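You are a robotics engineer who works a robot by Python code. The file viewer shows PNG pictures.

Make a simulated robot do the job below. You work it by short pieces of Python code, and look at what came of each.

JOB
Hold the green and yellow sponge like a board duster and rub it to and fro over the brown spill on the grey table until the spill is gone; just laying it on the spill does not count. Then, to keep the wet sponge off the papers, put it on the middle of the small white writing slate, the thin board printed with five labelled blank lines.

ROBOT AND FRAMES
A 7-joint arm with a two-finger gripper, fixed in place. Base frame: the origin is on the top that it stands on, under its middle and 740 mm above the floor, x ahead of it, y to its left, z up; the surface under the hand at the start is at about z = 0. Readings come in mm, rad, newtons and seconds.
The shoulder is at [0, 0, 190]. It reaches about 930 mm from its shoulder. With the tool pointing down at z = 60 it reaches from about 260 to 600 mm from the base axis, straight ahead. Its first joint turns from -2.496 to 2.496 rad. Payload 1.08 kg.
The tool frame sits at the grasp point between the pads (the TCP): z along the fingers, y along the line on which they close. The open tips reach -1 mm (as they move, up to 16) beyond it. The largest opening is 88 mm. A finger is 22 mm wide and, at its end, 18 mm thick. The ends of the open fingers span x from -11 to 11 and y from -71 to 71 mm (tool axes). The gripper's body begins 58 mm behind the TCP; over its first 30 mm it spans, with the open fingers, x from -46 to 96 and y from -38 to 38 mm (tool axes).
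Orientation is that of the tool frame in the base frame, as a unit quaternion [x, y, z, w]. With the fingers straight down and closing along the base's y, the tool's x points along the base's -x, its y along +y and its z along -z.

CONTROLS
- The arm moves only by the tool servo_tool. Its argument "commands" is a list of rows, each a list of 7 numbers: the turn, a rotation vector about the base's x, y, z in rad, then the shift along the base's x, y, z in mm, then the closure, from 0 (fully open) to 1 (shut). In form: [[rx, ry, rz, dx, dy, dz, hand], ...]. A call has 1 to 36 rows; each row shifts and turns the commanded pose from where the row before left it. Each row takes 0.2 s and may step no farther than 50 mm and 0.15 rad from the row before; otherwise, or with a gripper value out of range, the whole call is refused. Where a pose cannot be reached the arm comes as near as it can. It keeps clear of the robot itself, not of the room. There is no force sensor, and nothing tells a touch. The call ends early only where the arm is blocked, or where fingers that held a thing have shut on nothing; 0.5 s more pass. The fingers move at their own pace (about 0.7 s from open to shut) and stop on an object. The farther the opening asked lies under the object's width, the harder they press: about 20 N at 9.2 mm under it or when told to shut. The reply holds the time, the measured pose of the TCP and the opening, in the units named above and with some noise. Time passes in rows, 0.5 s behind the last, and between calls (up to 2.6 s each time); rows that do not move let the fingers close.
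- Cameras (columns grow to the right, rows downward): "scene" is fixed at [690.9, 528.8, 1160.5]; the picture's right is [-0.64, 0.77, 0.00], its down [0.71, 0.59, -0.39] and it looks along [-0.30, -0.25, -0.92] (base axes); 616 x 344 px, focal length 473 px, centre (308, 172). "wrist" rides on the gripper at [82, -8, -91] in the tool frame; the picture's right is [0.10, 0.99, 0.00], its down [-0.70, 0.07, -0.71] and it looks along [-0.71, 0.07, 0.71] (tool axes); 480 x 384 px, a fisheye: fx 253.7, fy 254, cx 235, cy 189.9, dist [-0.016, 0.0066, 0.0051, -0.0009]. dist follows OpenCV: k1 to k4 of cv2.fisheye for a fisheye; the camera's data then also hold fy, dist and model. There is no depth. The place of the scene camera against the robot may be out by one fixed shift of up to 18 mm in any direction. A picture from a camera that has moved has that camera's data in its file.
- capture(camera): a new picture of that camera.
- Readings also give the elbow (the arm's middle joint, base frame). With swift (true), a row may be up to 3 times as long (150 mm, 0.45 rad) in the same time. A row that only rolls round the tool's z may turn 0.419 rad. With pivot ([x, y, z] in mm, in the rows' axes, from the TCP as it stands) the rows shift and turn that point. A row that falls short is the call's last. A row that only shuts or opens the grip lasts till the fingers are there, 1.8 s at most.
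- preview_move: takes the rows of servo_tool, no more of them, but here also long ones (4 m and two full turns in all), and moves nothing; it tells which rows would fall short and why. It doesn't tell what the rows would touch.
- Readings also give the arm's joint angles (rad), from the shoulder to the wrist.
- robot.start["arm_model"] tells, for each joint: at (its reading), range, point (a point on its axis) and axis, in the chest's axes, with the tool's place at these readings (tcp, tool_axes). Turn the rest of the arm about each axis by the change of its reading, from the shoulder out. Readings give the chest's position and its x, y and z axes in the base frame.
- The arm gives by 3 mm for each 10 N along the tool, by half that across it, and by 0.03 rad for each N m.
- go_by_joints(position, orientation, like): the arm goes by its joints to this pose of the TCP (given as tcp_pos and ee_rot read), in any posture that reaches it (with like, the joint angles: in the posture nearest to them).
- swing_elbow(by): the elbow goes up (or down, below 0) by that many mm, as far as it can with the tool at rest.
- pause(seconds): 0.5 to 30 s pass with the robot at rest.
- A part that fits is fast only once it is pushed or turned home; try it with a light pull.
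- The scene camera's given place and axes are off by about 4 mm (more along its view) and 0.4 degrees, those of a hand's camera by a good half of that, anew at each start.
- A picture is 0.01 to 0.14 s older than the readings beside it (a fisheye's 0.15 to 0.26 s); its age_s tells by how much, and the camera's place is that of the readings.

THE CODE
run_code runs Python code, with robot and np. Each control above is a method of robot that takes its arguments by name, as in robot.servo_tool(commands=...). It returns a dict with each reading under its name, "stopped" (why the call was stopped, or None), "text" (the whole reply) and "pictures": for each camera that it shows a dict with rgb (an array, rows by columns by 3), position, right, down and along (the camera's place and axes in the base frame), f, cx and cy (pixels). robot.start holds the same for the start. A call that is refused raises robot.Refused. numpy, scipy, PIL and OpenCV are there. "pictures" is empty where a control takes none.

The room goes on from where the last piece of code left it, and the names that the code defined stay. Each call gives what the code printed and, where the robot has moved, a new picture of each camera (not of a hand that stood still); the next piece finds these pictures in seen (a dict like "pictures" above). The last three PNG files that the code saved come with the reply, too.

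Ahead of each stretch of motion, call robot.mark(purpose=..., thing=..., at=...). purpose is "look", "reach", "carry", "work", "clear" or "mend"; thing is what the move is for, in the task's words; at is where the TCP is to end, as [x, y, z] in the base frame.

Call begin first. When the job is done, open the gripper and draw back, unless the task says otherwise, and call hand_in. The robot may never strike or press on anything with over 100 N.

Request:
begin()

```text
The code runs in /workdir/runs/start0.
clock: 0.0
tcp_pos: [399.8, 137.7, 290.8]
ee_rot: [-0.001, 1.0, -0.001, 0.0]
gripper_width: 88.3
joint angles: [-0.323, 0.162, -0.009, 0.356, 0.016, 0.412, 0.326]
elbow: [240.9, 82.1, 592.5]
chest position: [-0.0, -0.6, 275.8]
chest axes: [[1.0, 0.0, 0.0], [0.0, 1.0, 0.0], [0.0, 0.0, 1.0]]
at 0 s; pictures: scene, wrist
```

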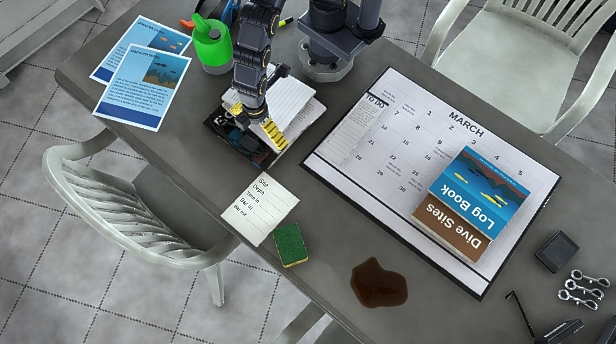

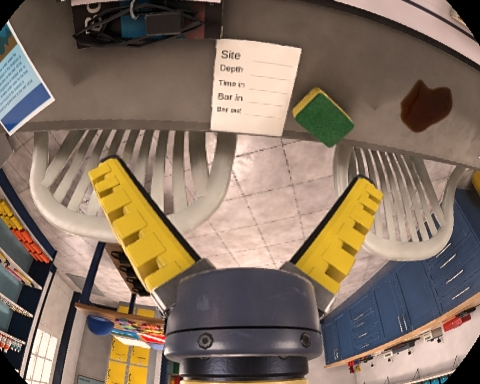

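```python
import cv2, json
from PIL import Image
S=robot.start
print({k:v for k,v in S.items() if k not in('pictures',)})
for k,p in S['pictures'].items():
    print(k,{a:b for a,b in p.items() if a!='rgb'})
def save(p,name,box=None,s=3):
    im=p['rgb'] if isinstance(p,dict) else p
    if box: im=im[box[1]:box[3],box[0]:box[2]]
    Image.fromarray(cv2.resize(np.ascontiguousarray(im).astype(np.uint8),None,fx=s,fy=s,interpolation=cv2.INTER_CUBIC)).save(name)
save(S['pictures']['scene'],'a.png',None,3)
save(S['pictures']['wrist'],'b.png',None,3)
save(S['pictures']['scene'],'c.png',(200,150,440,330),6)
```

```text
{'stopped': None, 'text': 'clock: 0.0\ntcp_pos: [399.8, 137.7, 290.8]\nee_rot: [-0.001, 1.0, -0.001, 0.0]\ngripper_width: 88.3\njoint angles: [-0.323, 0.162, -0.009, 0.356, 0.016, 0.412, 0.326]\nelbow: [240.9, 82.1, 592.5]\nchest position: [-0.0, -0.6, 275.8]\nchest axes: [[1.0, 0.0, 0.0], [0.0, 1.0, 0.0], [0.0, 0.0, 1.0]]', 'clock': 0.0, 'tcp_pos': [399.8, 137.7, 290.8], 'ee_rot': [-0.001, 1.0, -0.001, 0.0], 'gripper_width': 88.3, 'joint angles': [-0.323, 0.162, -0.009, 0.356, 0.016, 0.412, 0.326], 'elbow': [240.9, 82.1, 592.5], 'chest position': [-0.0, -0.6, 275.8], 'chest axes': [[1.0, 0.0, 0.0], [0.0, 1.0, 0.0], [0.0, 0.0, 1.0]], 'arm_model': {'at': [-0.32236, 0.16162, -0.00838, 0.3557, 0.01536, 0.41137, 0.32585], 'range': [[-2.46091, 2.46091], [-0.41888, 0.64577], [-0.62832, 0.62832], [-0.29671, 0.64577], [-2.86234, 2.86234], [-0.68068, 0.68068], [-3.00197, 3.00197]], 'point': [[0.0, 0.0, -85.0], [25.4, 8.5, 108.5], [74.8, 25.5, 207.7], [240.9, 84.1, 316.3], [291.1, 101.0, 297.8], [399.2, 137.4, 190.5], [399.2, 137.3, 130.5]], 'axis': [[0.0, 0.0, -1.0], [-0.9502, 2.8455, 0.0], [1.6786, 0.5605, -0.9318], [-1.2962, 3.7837, -0.0588], [0.8945, 0.3013, -0.3303],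 [-0.9579, 2.843, -0.0007], [-0.0001, -0.0003, -1.0]], 'slides': [False, False, False, False, False, False, False], 'tcp': [399.2, 137.3, 15.6], 'tool_axes': [[-1.0, 0.0008, 0.0001], [0.0008, 1.0, -0.0003], [-0.0001, -0.0003, -1.0]]}}
scene {'position': array([ 690.9,  528.8, 1160.5]), 'right': array([-0.6425,  0.7662,  0.    ]), 'down': array([ 0.7054,  0.5915, -0.3906]), 'along': array([-0.2993, -0.251 , -0.9206]), 'f': 472.6, 'cx': 308.0, 'cy': 172.0, 'age_s': 0.058}
wrist {'position': array([317.4, 129. , 381.4]), 'right': array([-0.1026,  0.9947, -0.0012]), 'down': array([0.7008, 0.0731, 0.7096]), 'along': array([ 0.7059,  0.072 , -0.7046]), 'f': 253.7, 'cx': 235.0, 'cy': 189.9, 'fy': 254.0, 'dist': array([-0.016 ,  0.0066,  0.0051, -0.0009]), 'model': 'fisheye', 'age_s': 0.18}
at 0 s; pictures: a.png, b.png, c.png
```

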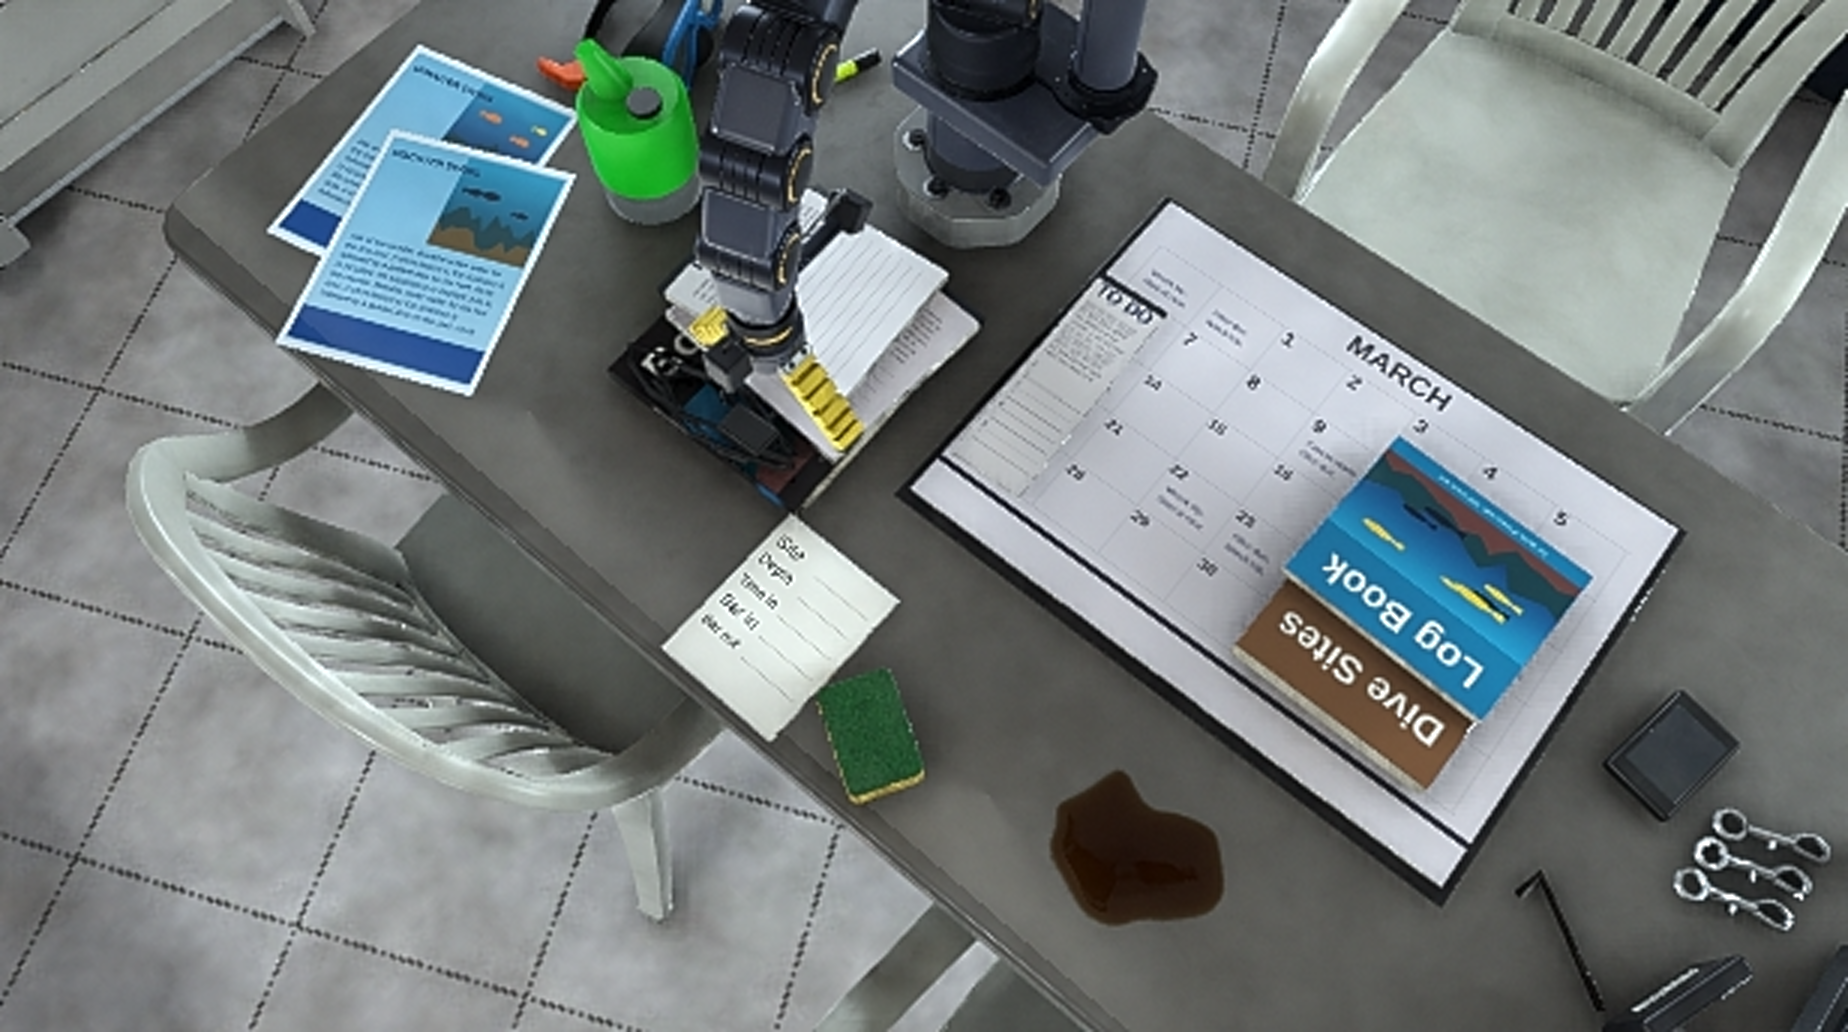

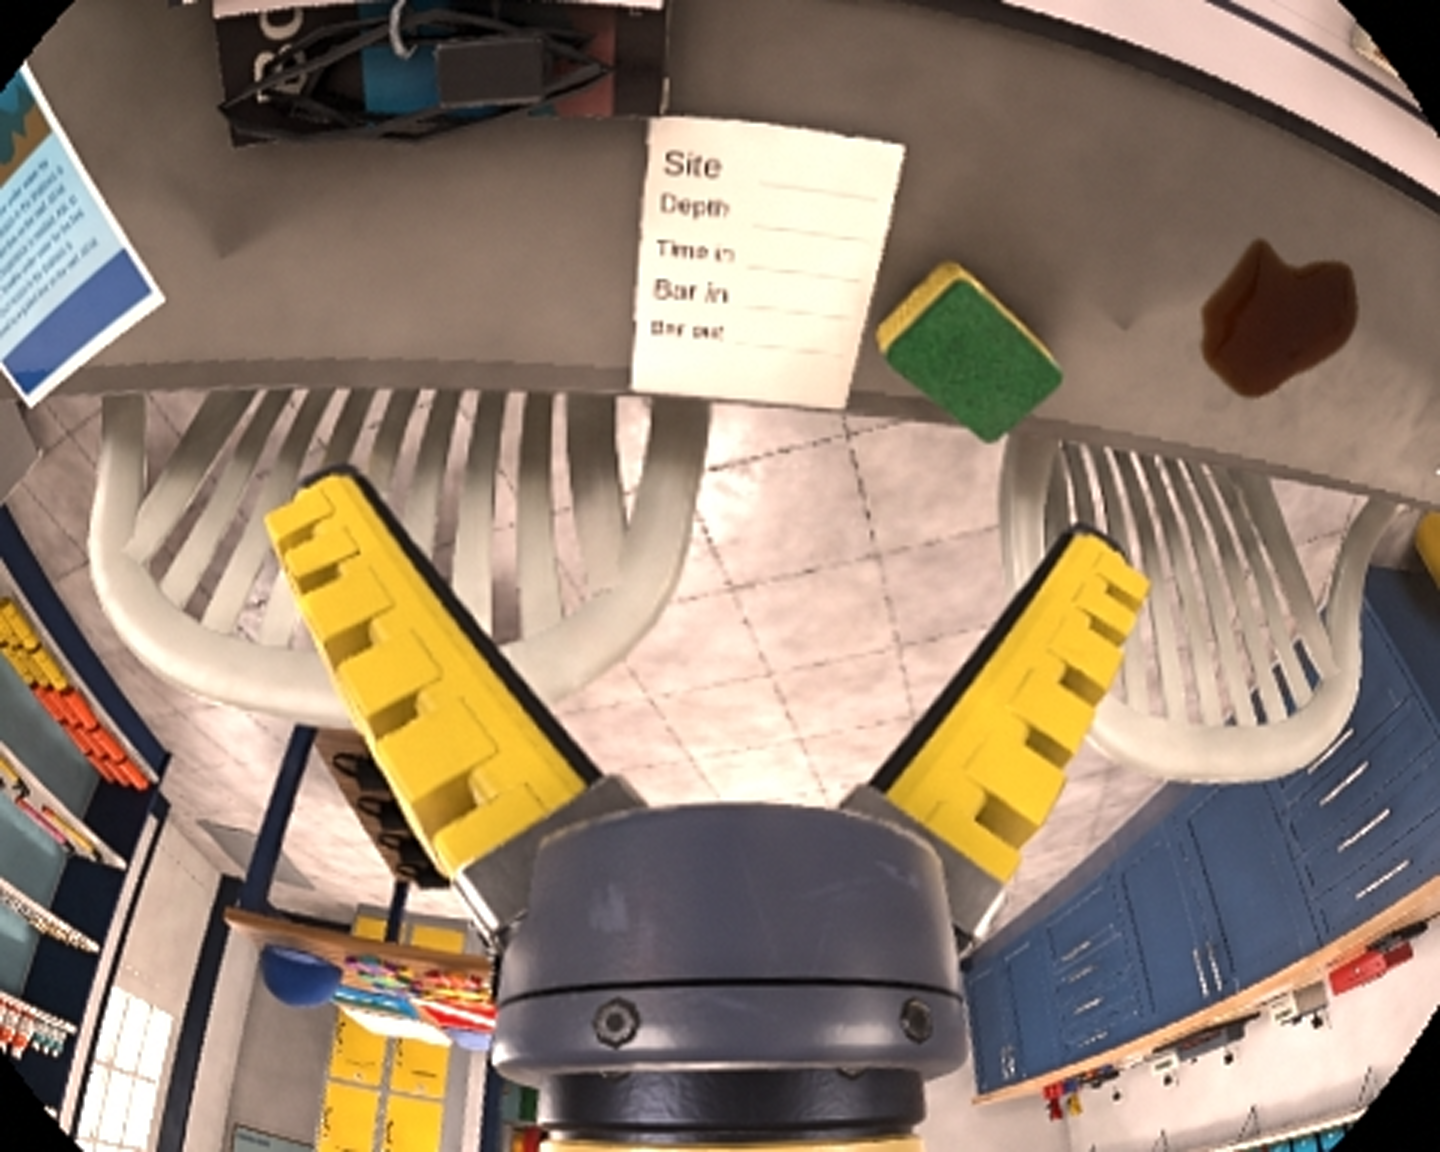

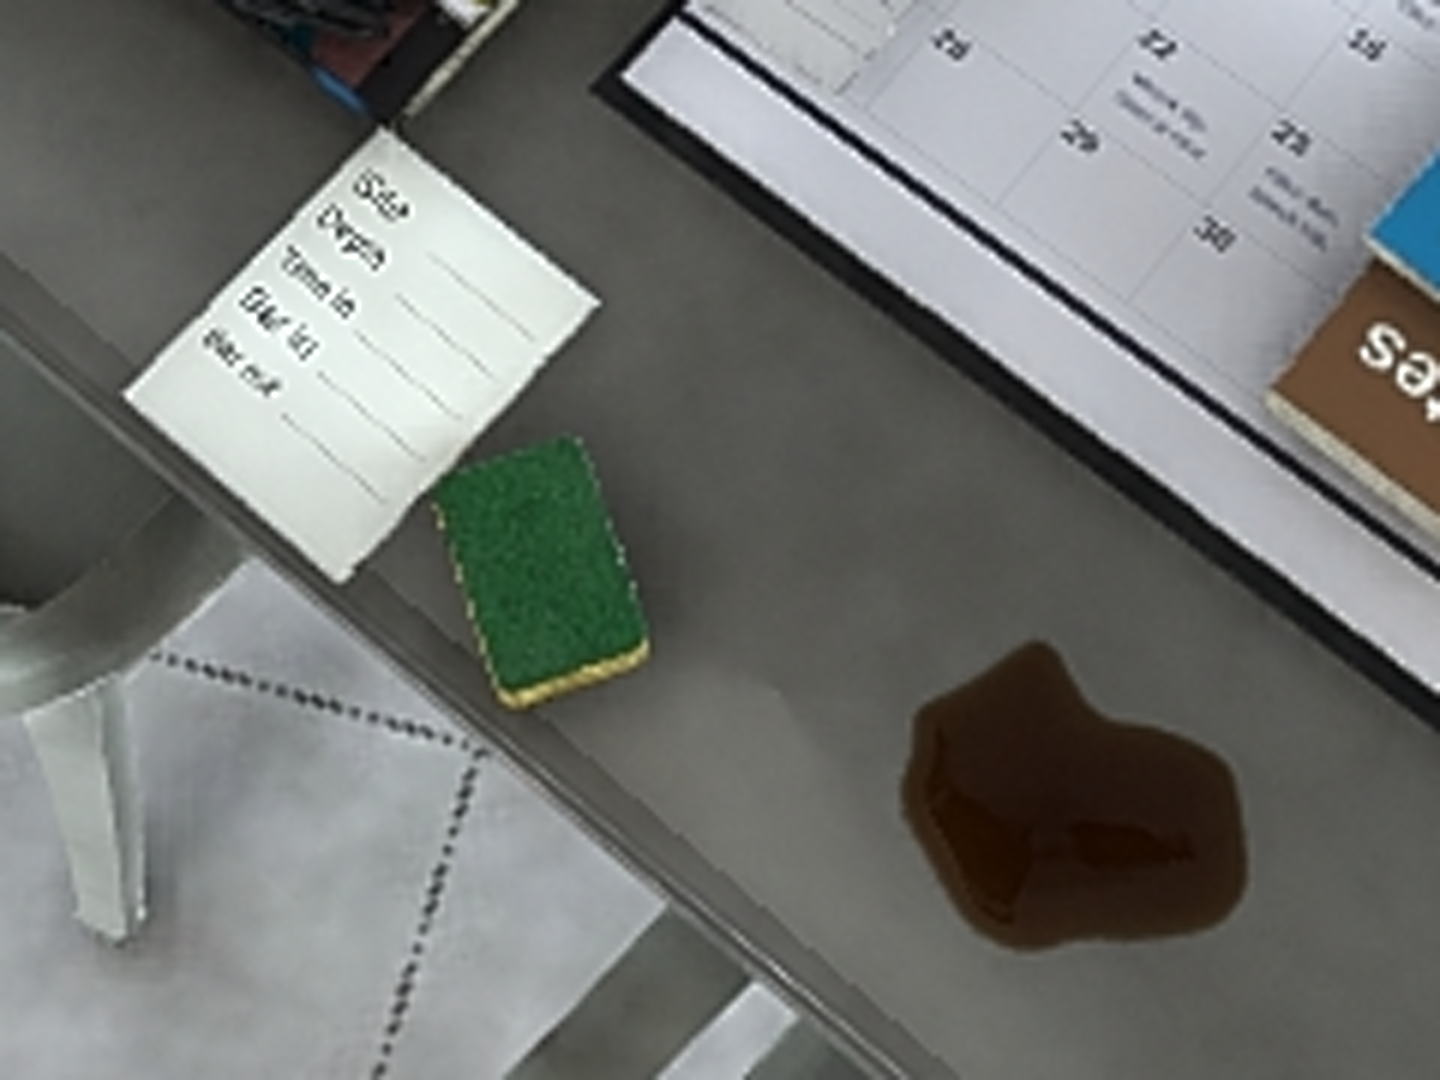

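```python
from scipy.spatial.transform import Rotation as R
def ray(p,u,v):
    if p.get('model')=='fisheye':
        K=np.array([[p['f'],0,p['cx']],[0,p['fy'],p['cy']],[0,0,1.]])
        x,y=cv2.fisheye.undistortPoints(np.array([[[u,v]]],float),K,np.array(p['dist'],float))[0,0]
    else: x,y=(u-p['cx'])/p['f'],(v-p['cy'])/p['f']
    d=x*np.array(p['right'])+y*np.array(p['down'])+np.array(p['along'])
    return np.array(p['position'],float),d/np.linalg.norm(d)
def onz(p,u,v,z=0):
    o,d=ray(p,u,v); return o+d*(z-o[2])/d[2]
def proj(p,P):
    P=np.atleast_2d(P)-np.array(p['position'])
    x,y,z=P@p['right'],P@p['down'],P@p['along']
    if p.get('model')=='fisheye':
        r=np.hypot(x,y); th=np.arctan2(r,z); k=p['dist']
        td=th*(1+k[0]*th**2+k[1]*th**4+k[2]*th**6+k[3]*th**8)
        return np.c_[p['cx']+p['f']*td*x/r,p['cy']+p['fy']*td*y/r]
    return np.c_[p['cx']+p['f']*x/z,p['cy']+p['f']*y/z]
def tri(*rays):
    A=np.zeros((3,3));b=np.zeros(3)
    for o,d in rays:
        M=np.eye(3)-np.outer(d,d);A+=M;b+=M@o
    P=np.linalg.solve(A,b)
    return P,[np.linalg.norm(np.cross(P-o,d)) for o,d in rays]
def ortho(p,x0,x1,y0,y1,z=0,s=3,grid=True):
    # rows: x increasing downward ; cols: y increasing to the right
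    X,Y=np.meshgrid(np.arange(x0,x1,1/s),np.arange(y0,y1,1/s),indexing='ij')
    uv=proj(p,np.c_[X.ravel(),Y.ravel(),np.full(X.size,z)]).astype(np.float32)
    im=cv2.remap(np.ascontiguousarray(p['rgb']).astype(np.uint8),uv[:,0].reshape(X.shape),uv[:,1].reshape(X.shape),cv2.INTER_CUBIC)
    if grid:
        for x in range(int(np.ceil(x0/50)*50),int(x1),50):
            cv2.line(im,(0,int((x-x0)*s)),(im.shape[1],int((x-x0)*s)),(0,200,255),1);cv2.putText(im,str(x),(2,int((x-x0)*s)-2),0,.5,(255,0,0),1)
        for y in range(int(np.ceil(y0/50)*50),int(y1),50):
            cv2.line(im,(int((y-y0)*s),0),(int((y-y0)*s),im.shape[0]),(0,200,255),1);cv2.putText(im,str(y),(int((y-y0)*s)+2,12),0,.5,(255,0,0),1)
    return im
np.set_printoptions(precision=1,suppress=True)
sc0,wr0=S['pictures']['scene'],S['pictures']['wrist']
c=lambda u,v:(200+(u+.5)/6-.5,150+(v+.5)/6-.5)
w=lambda u,v:((u+.5)/3-.5,(v+.5)/3-.5)
prs={'slate1':(c(385,125),w(652,117)),'slate2':(c(601,302),w(905,145)),'slate3':(c(342,582),w(845,408)),'slate4':(c(123,395),w(631,390)),
'sp1':(c(432,478),w(880,355)),'sp2':(c(578,432),w(960,277)),'sp3':(c(648,640),w(1064,375)),'sp4':(c(505,695),w(990,446)),'spilltip':(c(1040,640),w(1260,238))}
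for k,(a,b) in prs.items():
    print(k,tri(ray(sc0,*a),ray(wr0,*b)),onz(sc0,*a),onz(wr0,*b))
Image.fromarray(ortho(sc0,200,600,50,650,s=2)).save('a.png')
Image.fromarray(ortho(wr0,200,600,50,650,s=2)).save('b.png')
```

```text
slate1 (array([389.4, 114.8,   2.2]), [np.float64(5.509320210992536), np.float64(5.509320210992412)]) [386.  118.9   0. ] [393.  110.1   0. ]
slate2 (array([388.7, 241.4,  -9.8]), [np.float64(4.413022507074012), np.float64(4.41302250707403)]) [387.9 246.6   0. ] [390.1 235.7   0. ]
slate3 (array([553. , 240.3,  -3.1]), [np.float64(3.6109191290363607), np.float64(3.610919129036415)]) [551.4 244.    0. ] [553.5 236.6   0. ]
slate4 (array([552.8, 112.9,  -0.2]), [np.float64(4.348353445264712), np.float64(4.348353445264651)]) [551.4 117.3   0. ] [555. 109.   0.]
sp1 (array([500.2, 245.3,  22.4]), [np.float64(4.079262885935306), np.float64(4.079262885935227)]) [493.9 243.    0. ] [514.5 249.3   0. ]
sp2 (array([446.8, 278.2,  20.4]), [np.float64(4.877001713994001), np.float64(4.877001713993899)]) [438.8 277.1   0. ] [457.9 283.1   0. ]
sp3 (array([494.3, 358.4,  20.8]), [np.float64(3.291853242073477), np.float64(3.291853242073332)]) [488.2 357.4   0. ] [507.1 369.3   0. ]
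sp4 (array([549.2, 328. ,  23.5]), [np.float64(4.2908459745019005), np.float64(4.2908459745018765)]) [543.3 327.1   0. ] [567.6 337.8   0. ]
spilltip (array([382.7, 480.6, -10. ]), [np.float64(1.3359988809227712), np.float64(1.3359988809228731)]) [384.1 481.6   0. ] [382.1 470.9   0. ]
at 0 s; pictures: a.png, b.png
```

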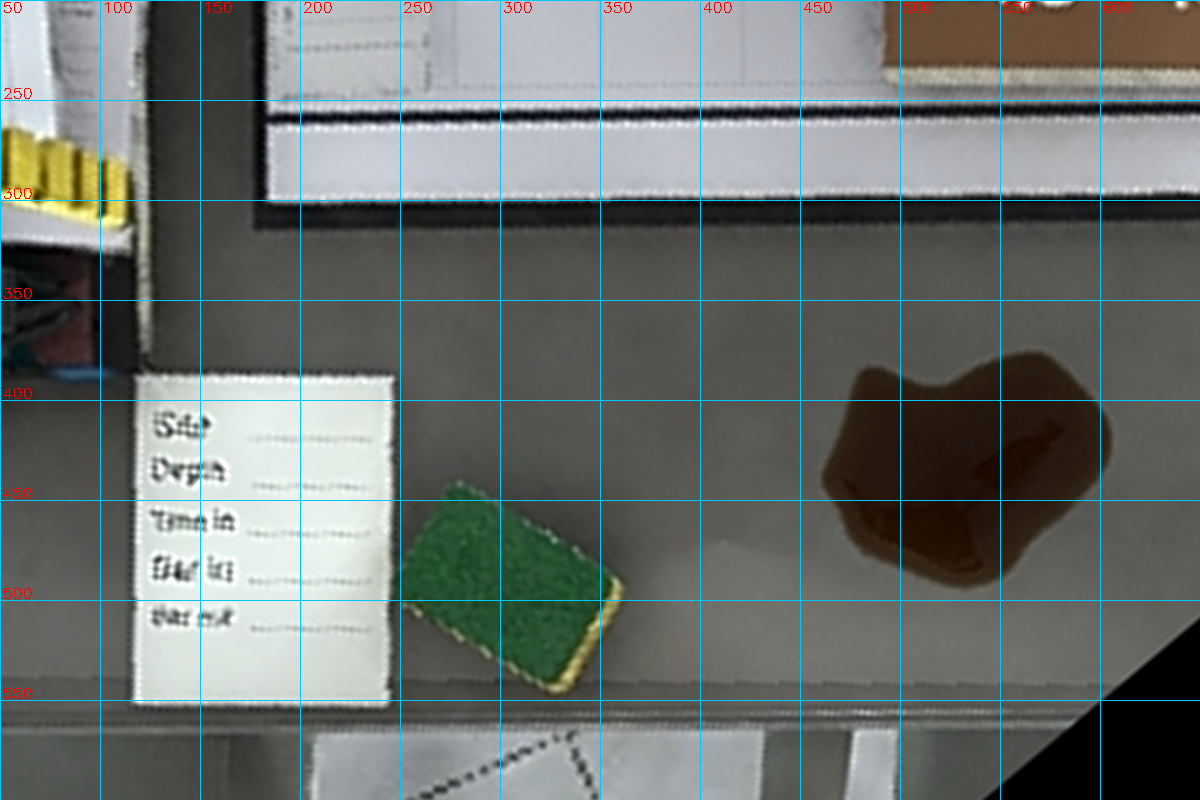

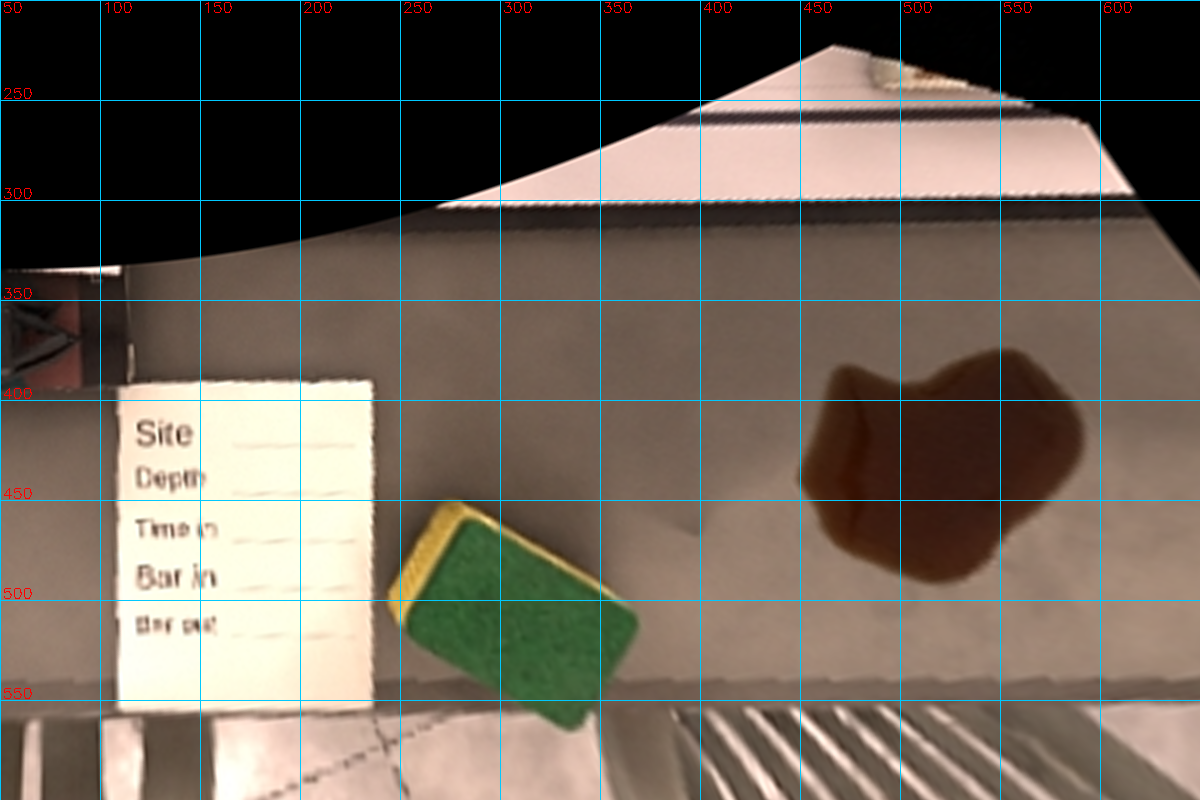

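```python
R0=R.from_quat([0,1,0,0])
def ori(yaw,tilt):
    return R.from_euler('z',yaw,degrees=True)*R.from_euler('y',-tilt,degrees=True)*R0
print(ori(59,25).as_matrix().round(2).tolist())
p0=np.array(S['tcp_pos']);q0=R.from_quat(S['ee_rot'])
def rows_to(poses,p,q):
    out=[]
    for P,Q,h in poses:
        out.append([*map(float,(Q*q.inv()).as_rotvec()),*map(float,np.array(P)-p),float(h)]);p=np.array(P,float);q=Q
    return out
for t in (0,10,15,20,25,30,35):
    Q=ori(59,t)
    u=np.array([np.cos(np.radians(52)),np.sin(np.radians(52)),0])
    poses=[([500,298,80],Q,0),([500,298,18],Q,0)]+[(u*r+[0,0,16],Q,0) for r in range(600,760,10)]
    r=robot.preview_move(commands=rows_to(poses,p0,q0))
    print(t,r['text'][:900]);print()
print(r.keys())
```

```text
[[-0.47, -0.86, 0.22], [-0.78, 0.52, 0.36], [-0.42, 0.0, -0.91]]
0 would fall short: row 4, 5, 6, 7, 8, 9, 10, 11, 12, 13, 14, 15, 16, 17, 18 (row 4: joint 2 at its end (1 is at the shoulder); short by 11.0 mm and 0.0 rad; no clear posture reaches the last pose from here)

10 would fall short: row 7, 8, 9, 10, 11, 12, 13, 14, 15, 16, 17, 18 (row 7: joint 2 at its end (1 is at the shoulder); short by 4.0 mm and 0.0 rad; no clear posture reaches the last pose from here)

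15 would fall short: row 9, 10, 11, 12, 13, 14, 15, 16, 17, 18 (row 9: joint 2 at its end (1 is at the shoulder); short by 8.0 mm and 0.0 rad; no clear posture reaches the last pose from here)

20 would fall short: row 11, 12, 13, 14, 15, 16, 17, 18 (row 11: joint 2 at its end (1 is at the shoulder); short by 12.0 mm and 0.0 rad; no clear posture reaches the last pose from here)

25 would fall short: row 12, 13, 14, 15, 16, 17, 18 (row 12: joint 2 at its end (1 is at the shoulder); short by 6.0 mm and 0.0 rad; no clear posture reaches the last pose from here)

30 would fall short: row 14, 15, 16, 17, 18 (row 14: joint 2 at its end (1 is at the shoulder); short by 12.0 mm and 0.017 rad; no clear posture reaches the last pose from here)

35 would fall short: row 15, 16, 17, 18 (row 15: joint 2 at its end (1 is at the shoulder); short by 9.0 mm and 0.0 rad; no clear posture reaches the last pose from here)

dict_keys(['stopped', 'text', 'would fall short', 'pictures'])
at 0 s; pictures: scene, wrist
```

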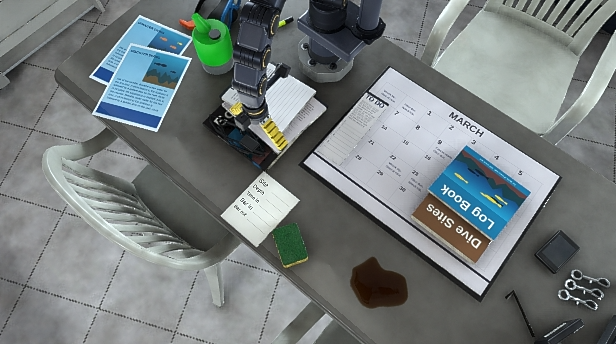

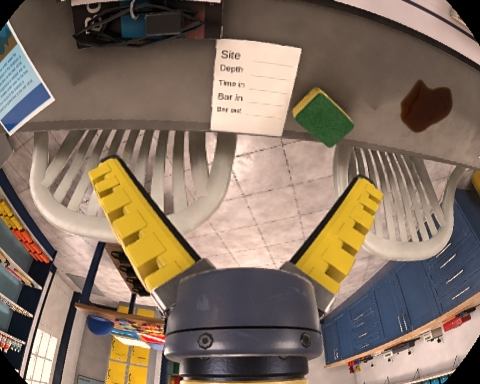

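```python
def avgcap(cam,n=6):
    ps=[robot.capture(camera=cam)['pictures'][cam] for _ in range(n)]
    p=dict(ps[-1]);p['rgb']=np.mean([q['rgb'] for q in ps],0).round().astype(np.uint8)
    for k in('position','right','down','along'):p[k]=np.mean([q[k] for q in ps],0)
    return p
scA=avgcap('scene',4);wrA=avgcap('wrist',4)
print({a:b for a,b in wrA.items() if a!='rgb'})
def spillmask(p,th):
    im=ortho(p,340,530,420,630,s=1,grid=False).astype(float)
    return im[...,2]<th
for p,th in((scA,45),(wrA,65)):
    m=spillmask(p,th);n,l,st,_=cv2.connectedComponentsWithStats(m.astype(np.uint8));m=l==1+np.argmax(st[1:,4])
    P=np.argwhere(m)+[340,420];r=np.hypot(*P.T);a=np.degrees(np.arctan2(P[:,1],P[:,0]))
    print(P.mean(0),len(P),P.min(0),P.max(0),r.min(),r.max(),a.min(),a.max())
spillP=P
save(wrA,'a.png',(280,70,380,160),12)
save(scA,'b.png',(260,210,325,280),16)
Image.fromarray(np.hstack([ortho(p,420,570,220,380,z=28,s=5) for p in(scA,wrA)])).save('c.png')
```

```text
{'position': array([317.4, 129. , 381.4]), 'right': array([-0.1,  1. , -0. ]), 'down': array([0.7, 0.1, 0.7]), 'along': array([ 0.7,  0.1, -0.7]), 'f': 253.7, 'cx': 235.0, 'cy': 189.9, 'fy': 254.0, 'dist': array([-0.,  0.,  0., -0.]), 'model': 'fisheye', 'age_s': 0.18}
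[432.3 532. ] 11824 [377 462] [492 605] 616.4292335702453 741.8389313051722 45.4182099414971 56.60990763632412
[430.1 519.3] 12253 [373 448] [492 592] 603.6969438385455 731.0335149635754 44.69229200503965 56.263236657534925
at 0 s; pictures: a.png, b.png, c.png
```

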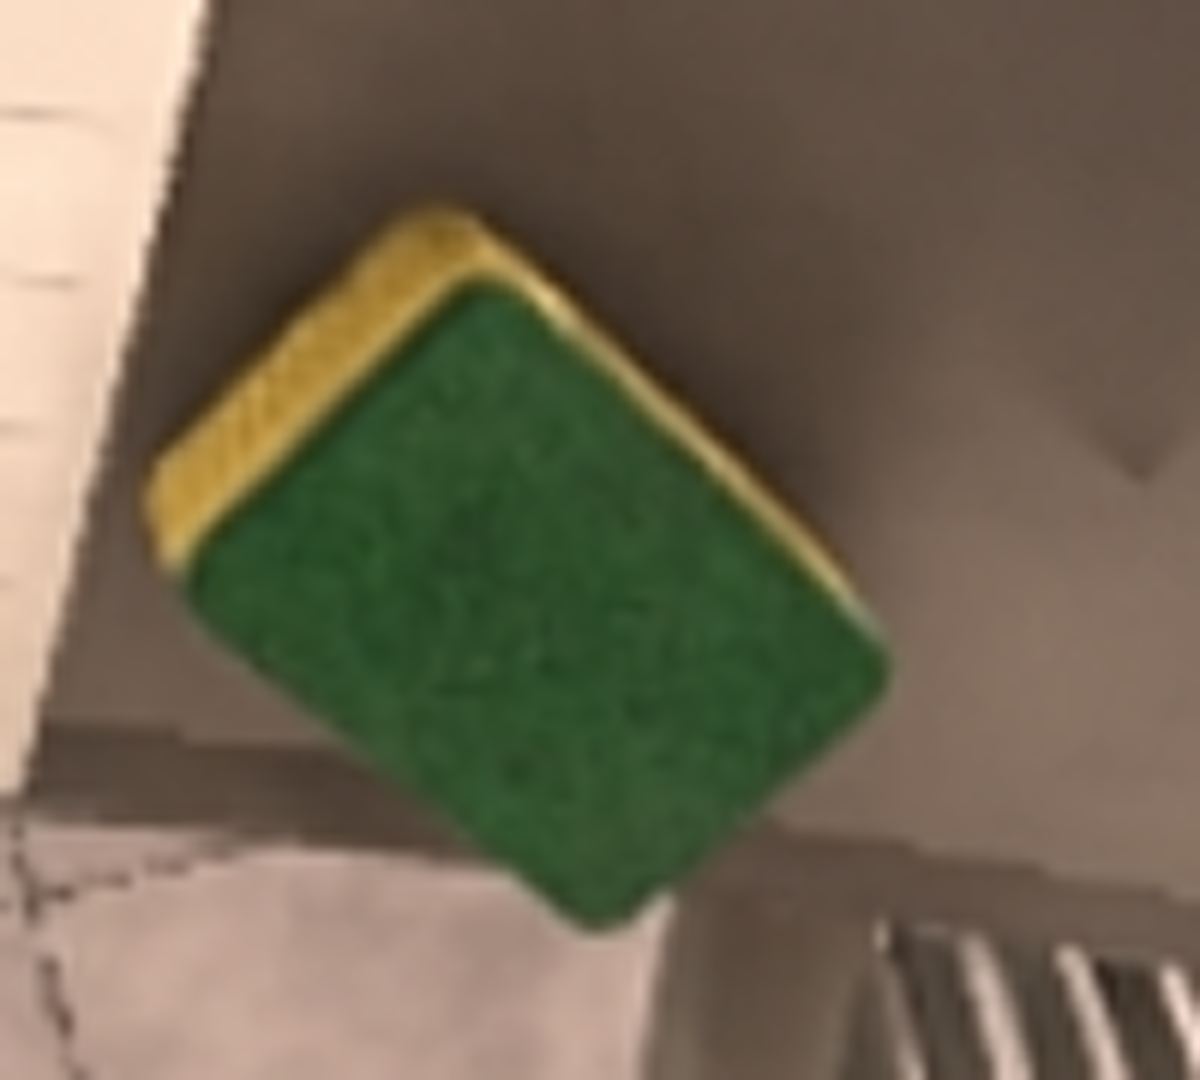

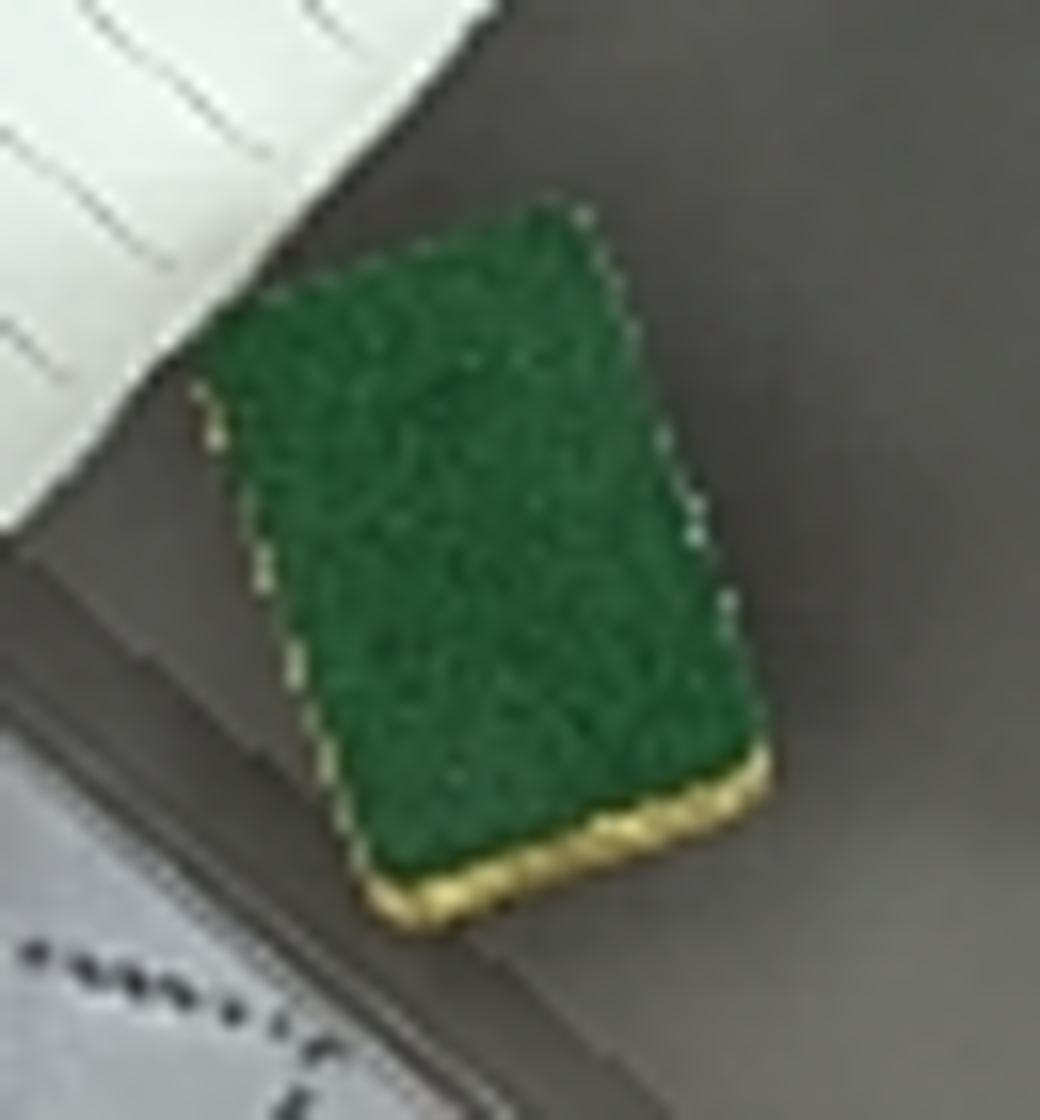

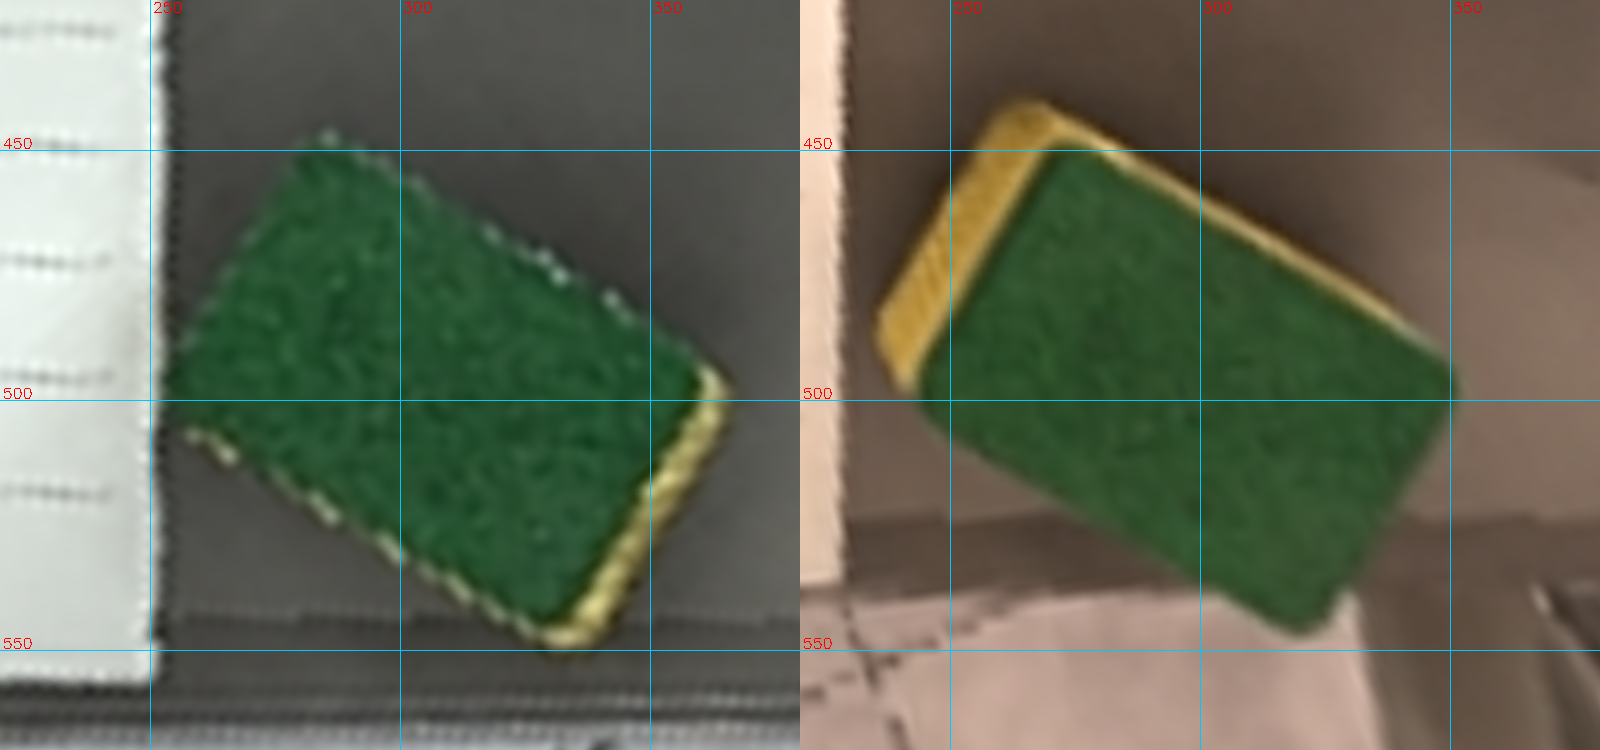

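```python
cmdP=p0.copy();cmdQ=R0;cmdH=0.
def run(poses,preview=False):
    global cmdP,cmdQ,cmdH,last
    rows=rows_to(poses,cmdP,cmdQ)
    a=np.array(rows);print('rows',len(rows),'max step',np.linalg.norm(a[:,3:6],axis=1).max().round(1),np.linalg.norm(a[:,:3],axis=1).max().round(3))
    pv=robot.preview_move(commands=rows)
    if preview: print(pv['text']);return pv
    assert 'row' not in str(pv.get('would fall short')) or 'no row' in str(pv.get('would fall short')),pv['text']
    last=robot.servo_tool(commands=rows)
    cmdP,cmdQ,cmdH=np.array(poses[-1][0],float),poses[-1][1],poses[-1][2]
    print(last['text']);print('cmd',cmdP,'err',np.array(last['tcp_pos'])-cmdP,np.degrees((R.from_quat(last['ee_rot'])*cmdQ.inv()).as_rotvec()))
    return last
ease=lambda n:(1-np.cos(np.pi*np.arange(1,n+1)/n))/2
def bez(pts,t):
    pts=[np.array(p,float) for p in pts]
    while len(pts)>1: pts=[a+(b-a)*t for a,b in zip(pts,pts[1:])]
    return pts[0]
def slerp(A,B,t): return R.from_rotvec((B*A.inv()).as_rotvec()*t)*A
Qg=ori(59,30);zg=Qg.apply([0,0,1])
pre=np.array([495.5,293,18])-75*zg
poses=[(bez([cmdP,pre-70*zg,pre],t),slerp(cmdQ,Qg,t),0) for t in ease(13)]
pv=run(poses,True);print(repr(pv.get('would fall short')))
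robot.mark(purpose='reach',thing='green and yellow sponge',at=[495.5,293,18])
r=run(poses)
```

```text
rows 13 max step 32.8 0.138
every row is in reach
None
rows 13 max step 32.8 0.138
clock: 2.9
tcp_pos: [474.5, 262.0, 82.8]
ee_rot: [-0.476, 0.841, 0.125, 0.225]
gripper_width: 88.3
joint angles: [-0.925, 0.328, 0.522, 0.316, -0.091, 0.129, -1.049]
elbow: [314.4, 101.6, 402.8]
joints allow a turn about the tool's z of: [4.712, -1.92]
chest position: [-0.0, -0.6, 275.8]
chest axes: [[1.0, 0.0, 0.0], [0.0, 1.0, 0.0], [0.0, 0.0, 1.0]]
cmd [476.2 260.9  83. ] err [-1.7  1.1 -0.2] [-0.3 -0.1 -0. ]
at 3 s; pictures: scene, wrist
```

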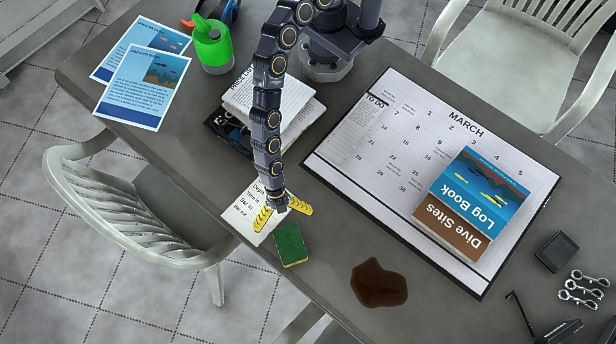

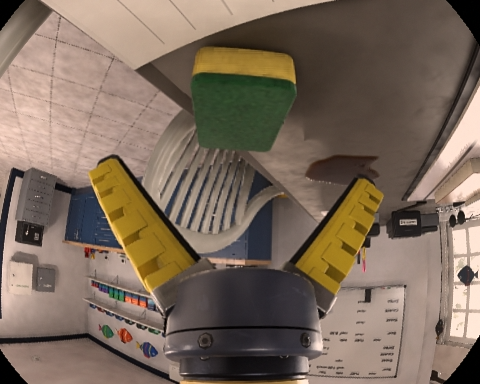

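```python
wrB=avgcap('wrist',4);scB=avgcap('scene',2)
print({a:b for a,b in wrB.items() if a!='rgb'})
save(wrB,'a.png',(170,30,320,170),8)
save(scB,'b.png',(180,0,440,330),4)
Image.fromarray(np.vstack([np.hstack([ortho(p,420,570,220,380,z=z,s=4) for p in(wrA,wrB)]) for z in (0,30)])).save('c.png')
```

```text
{'position': array([422.6, 156.4, 122.3]), 'right': array([-0.9,  0.4, -0.1]), 'down': array([0.1, 0.3, 1. ]), 'along': array([ 0.4,  0.9, -0.3]), 'f': 253.7, 'cx': 235.0, 'cy': 189.9, 'fy': 254.0, 'dist': array([-0.,  0.,  0., -0.]), 'model': 'fisheye', 'age_s': 0.176}
at 3 s; pictures: a.png, b.png, c.png
```

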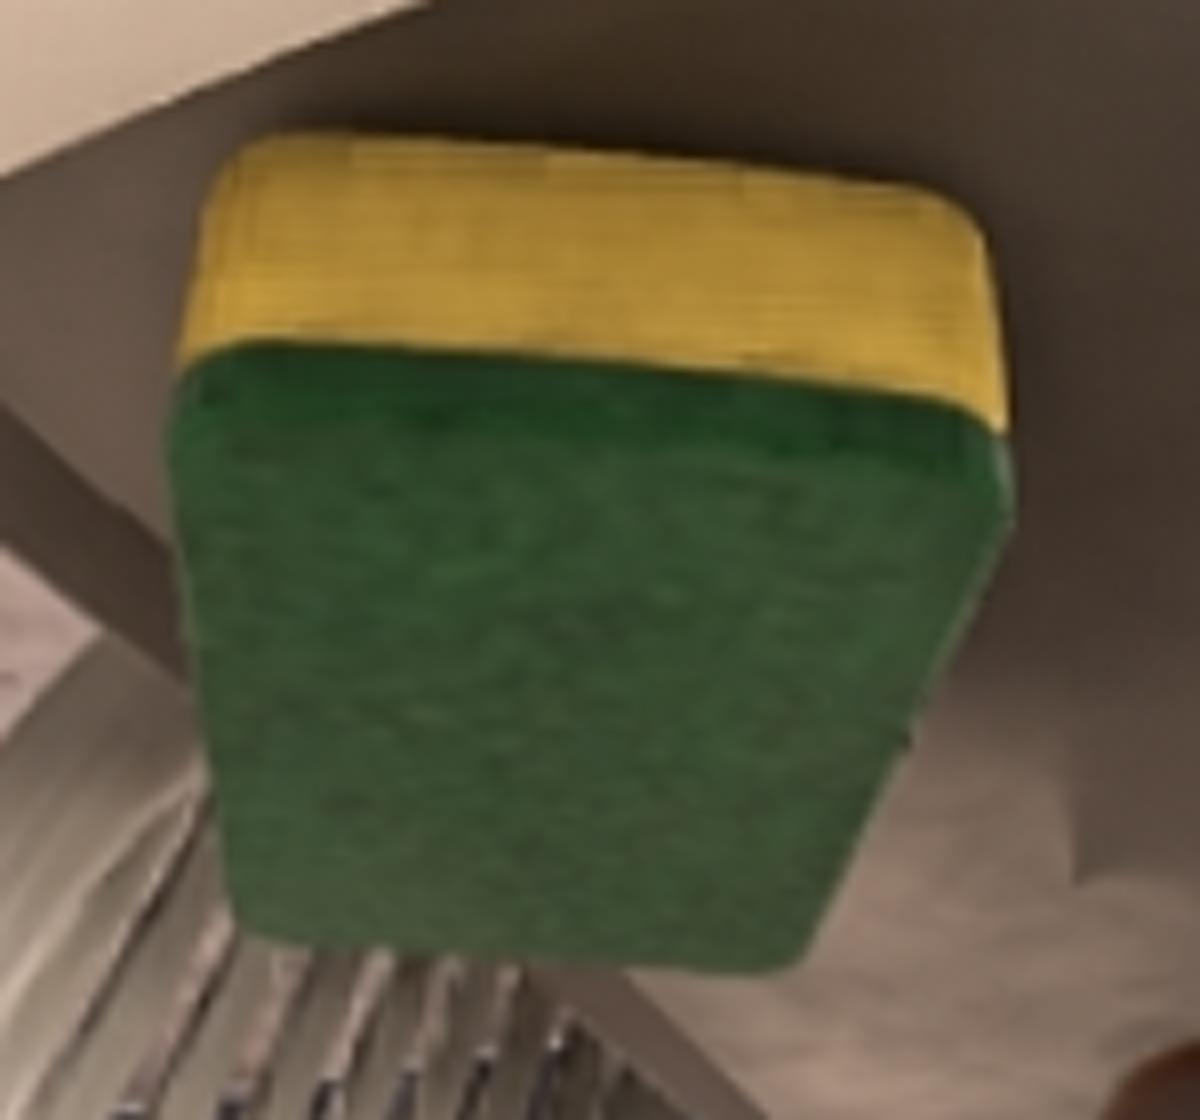

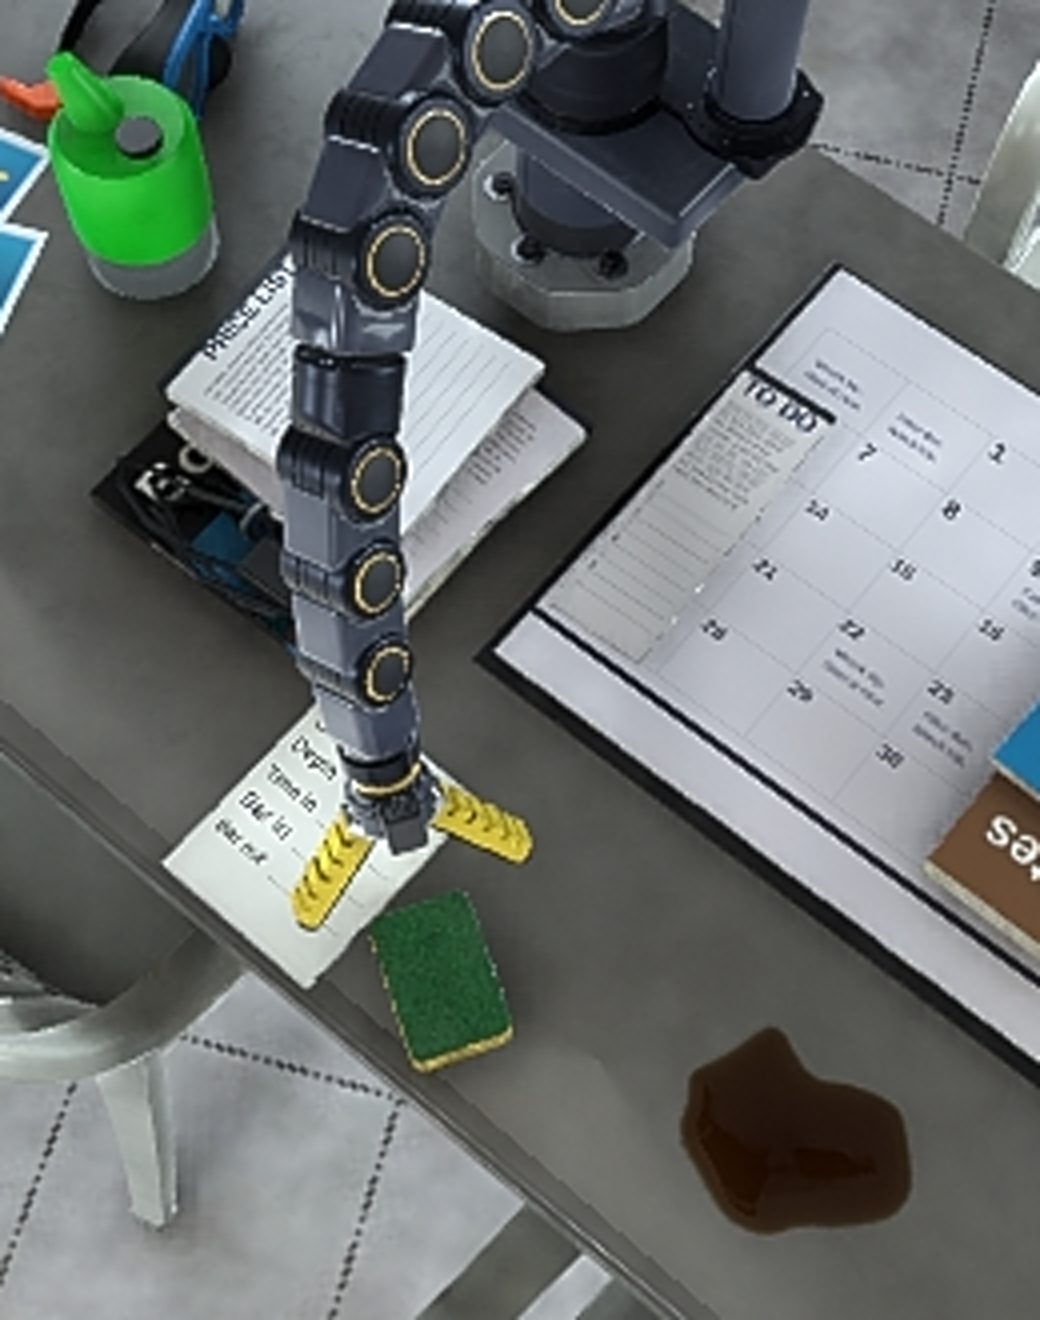

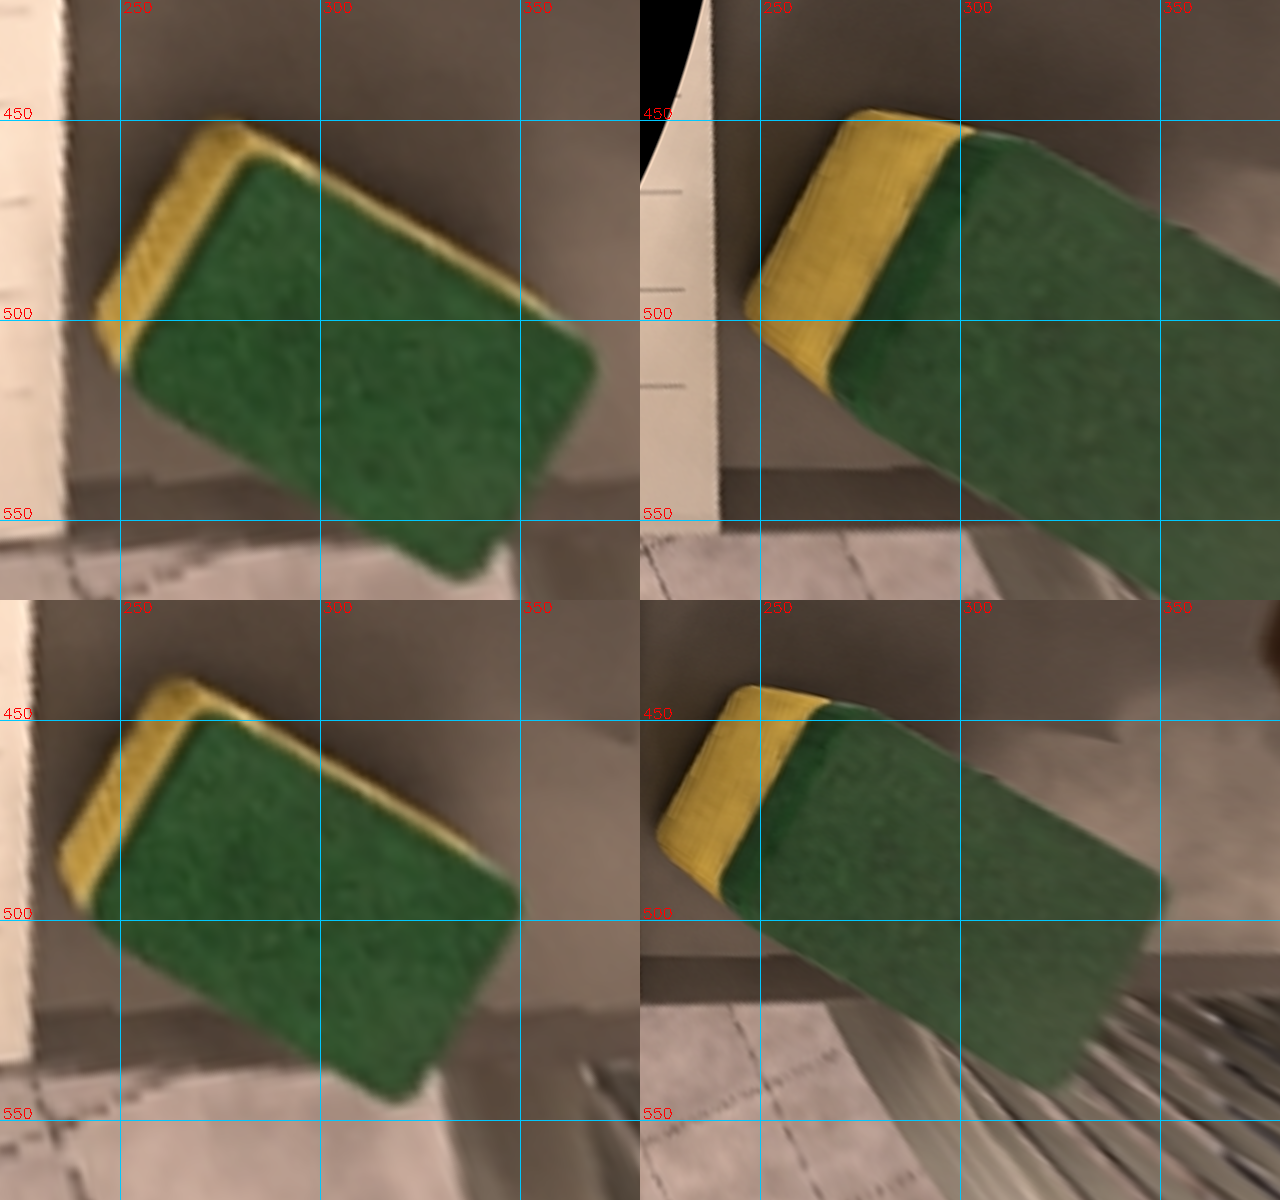

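```python
TILT=33
Qg=ori(59.5,TILT)
G=np.array([496.3,298.6,20.5])
poses=[(bez([cmdP,G+[-3,-5,25],G],t),slerp(cmdQ,Qg,t),0) for t in ease(6)]
poses+=[(G,Qg,0),(G,Qg,1)]
robot.mark(purpose='reach',thing='green and yellow sponge',at=G.tolist())
r=run(poses)
wrC=avgcap('wrist',2);scC=avgcap('scene',2)
save(wrC,'a.png',None,3);save(scC,'b.png',(200,150,440,330),6)
```

```text
rows 8 max step 20.7 0.013
clock: 6.3
tcp_pos: [495.9, 298.8, 21.2]
ee_rot: [-0.477, 0.832, 0.14, 0.245]
gripper_width: 22.1
joint angles: [-1.075, 0.45, 0.51, 0.229, 0.6, 0.176, -1.491]
elbow: [316.4, 160.7, 333.8]
joints allow a turn about the tool's z of: [4.712, -1.571]
chest position: [-0.0, -0.6, 275.8]
chest axes: [[1.0, 0.0, 0.0], [0.0, 1.0, 0.0], [0.0, 0.0, 1.0]]
cmd [496.3 298.6  20.5] err [-0.4  0.2  0.7] [-0.2  0.1  0.1]
at 6 s; pictures: scene, wrist, a.png, b.png
```

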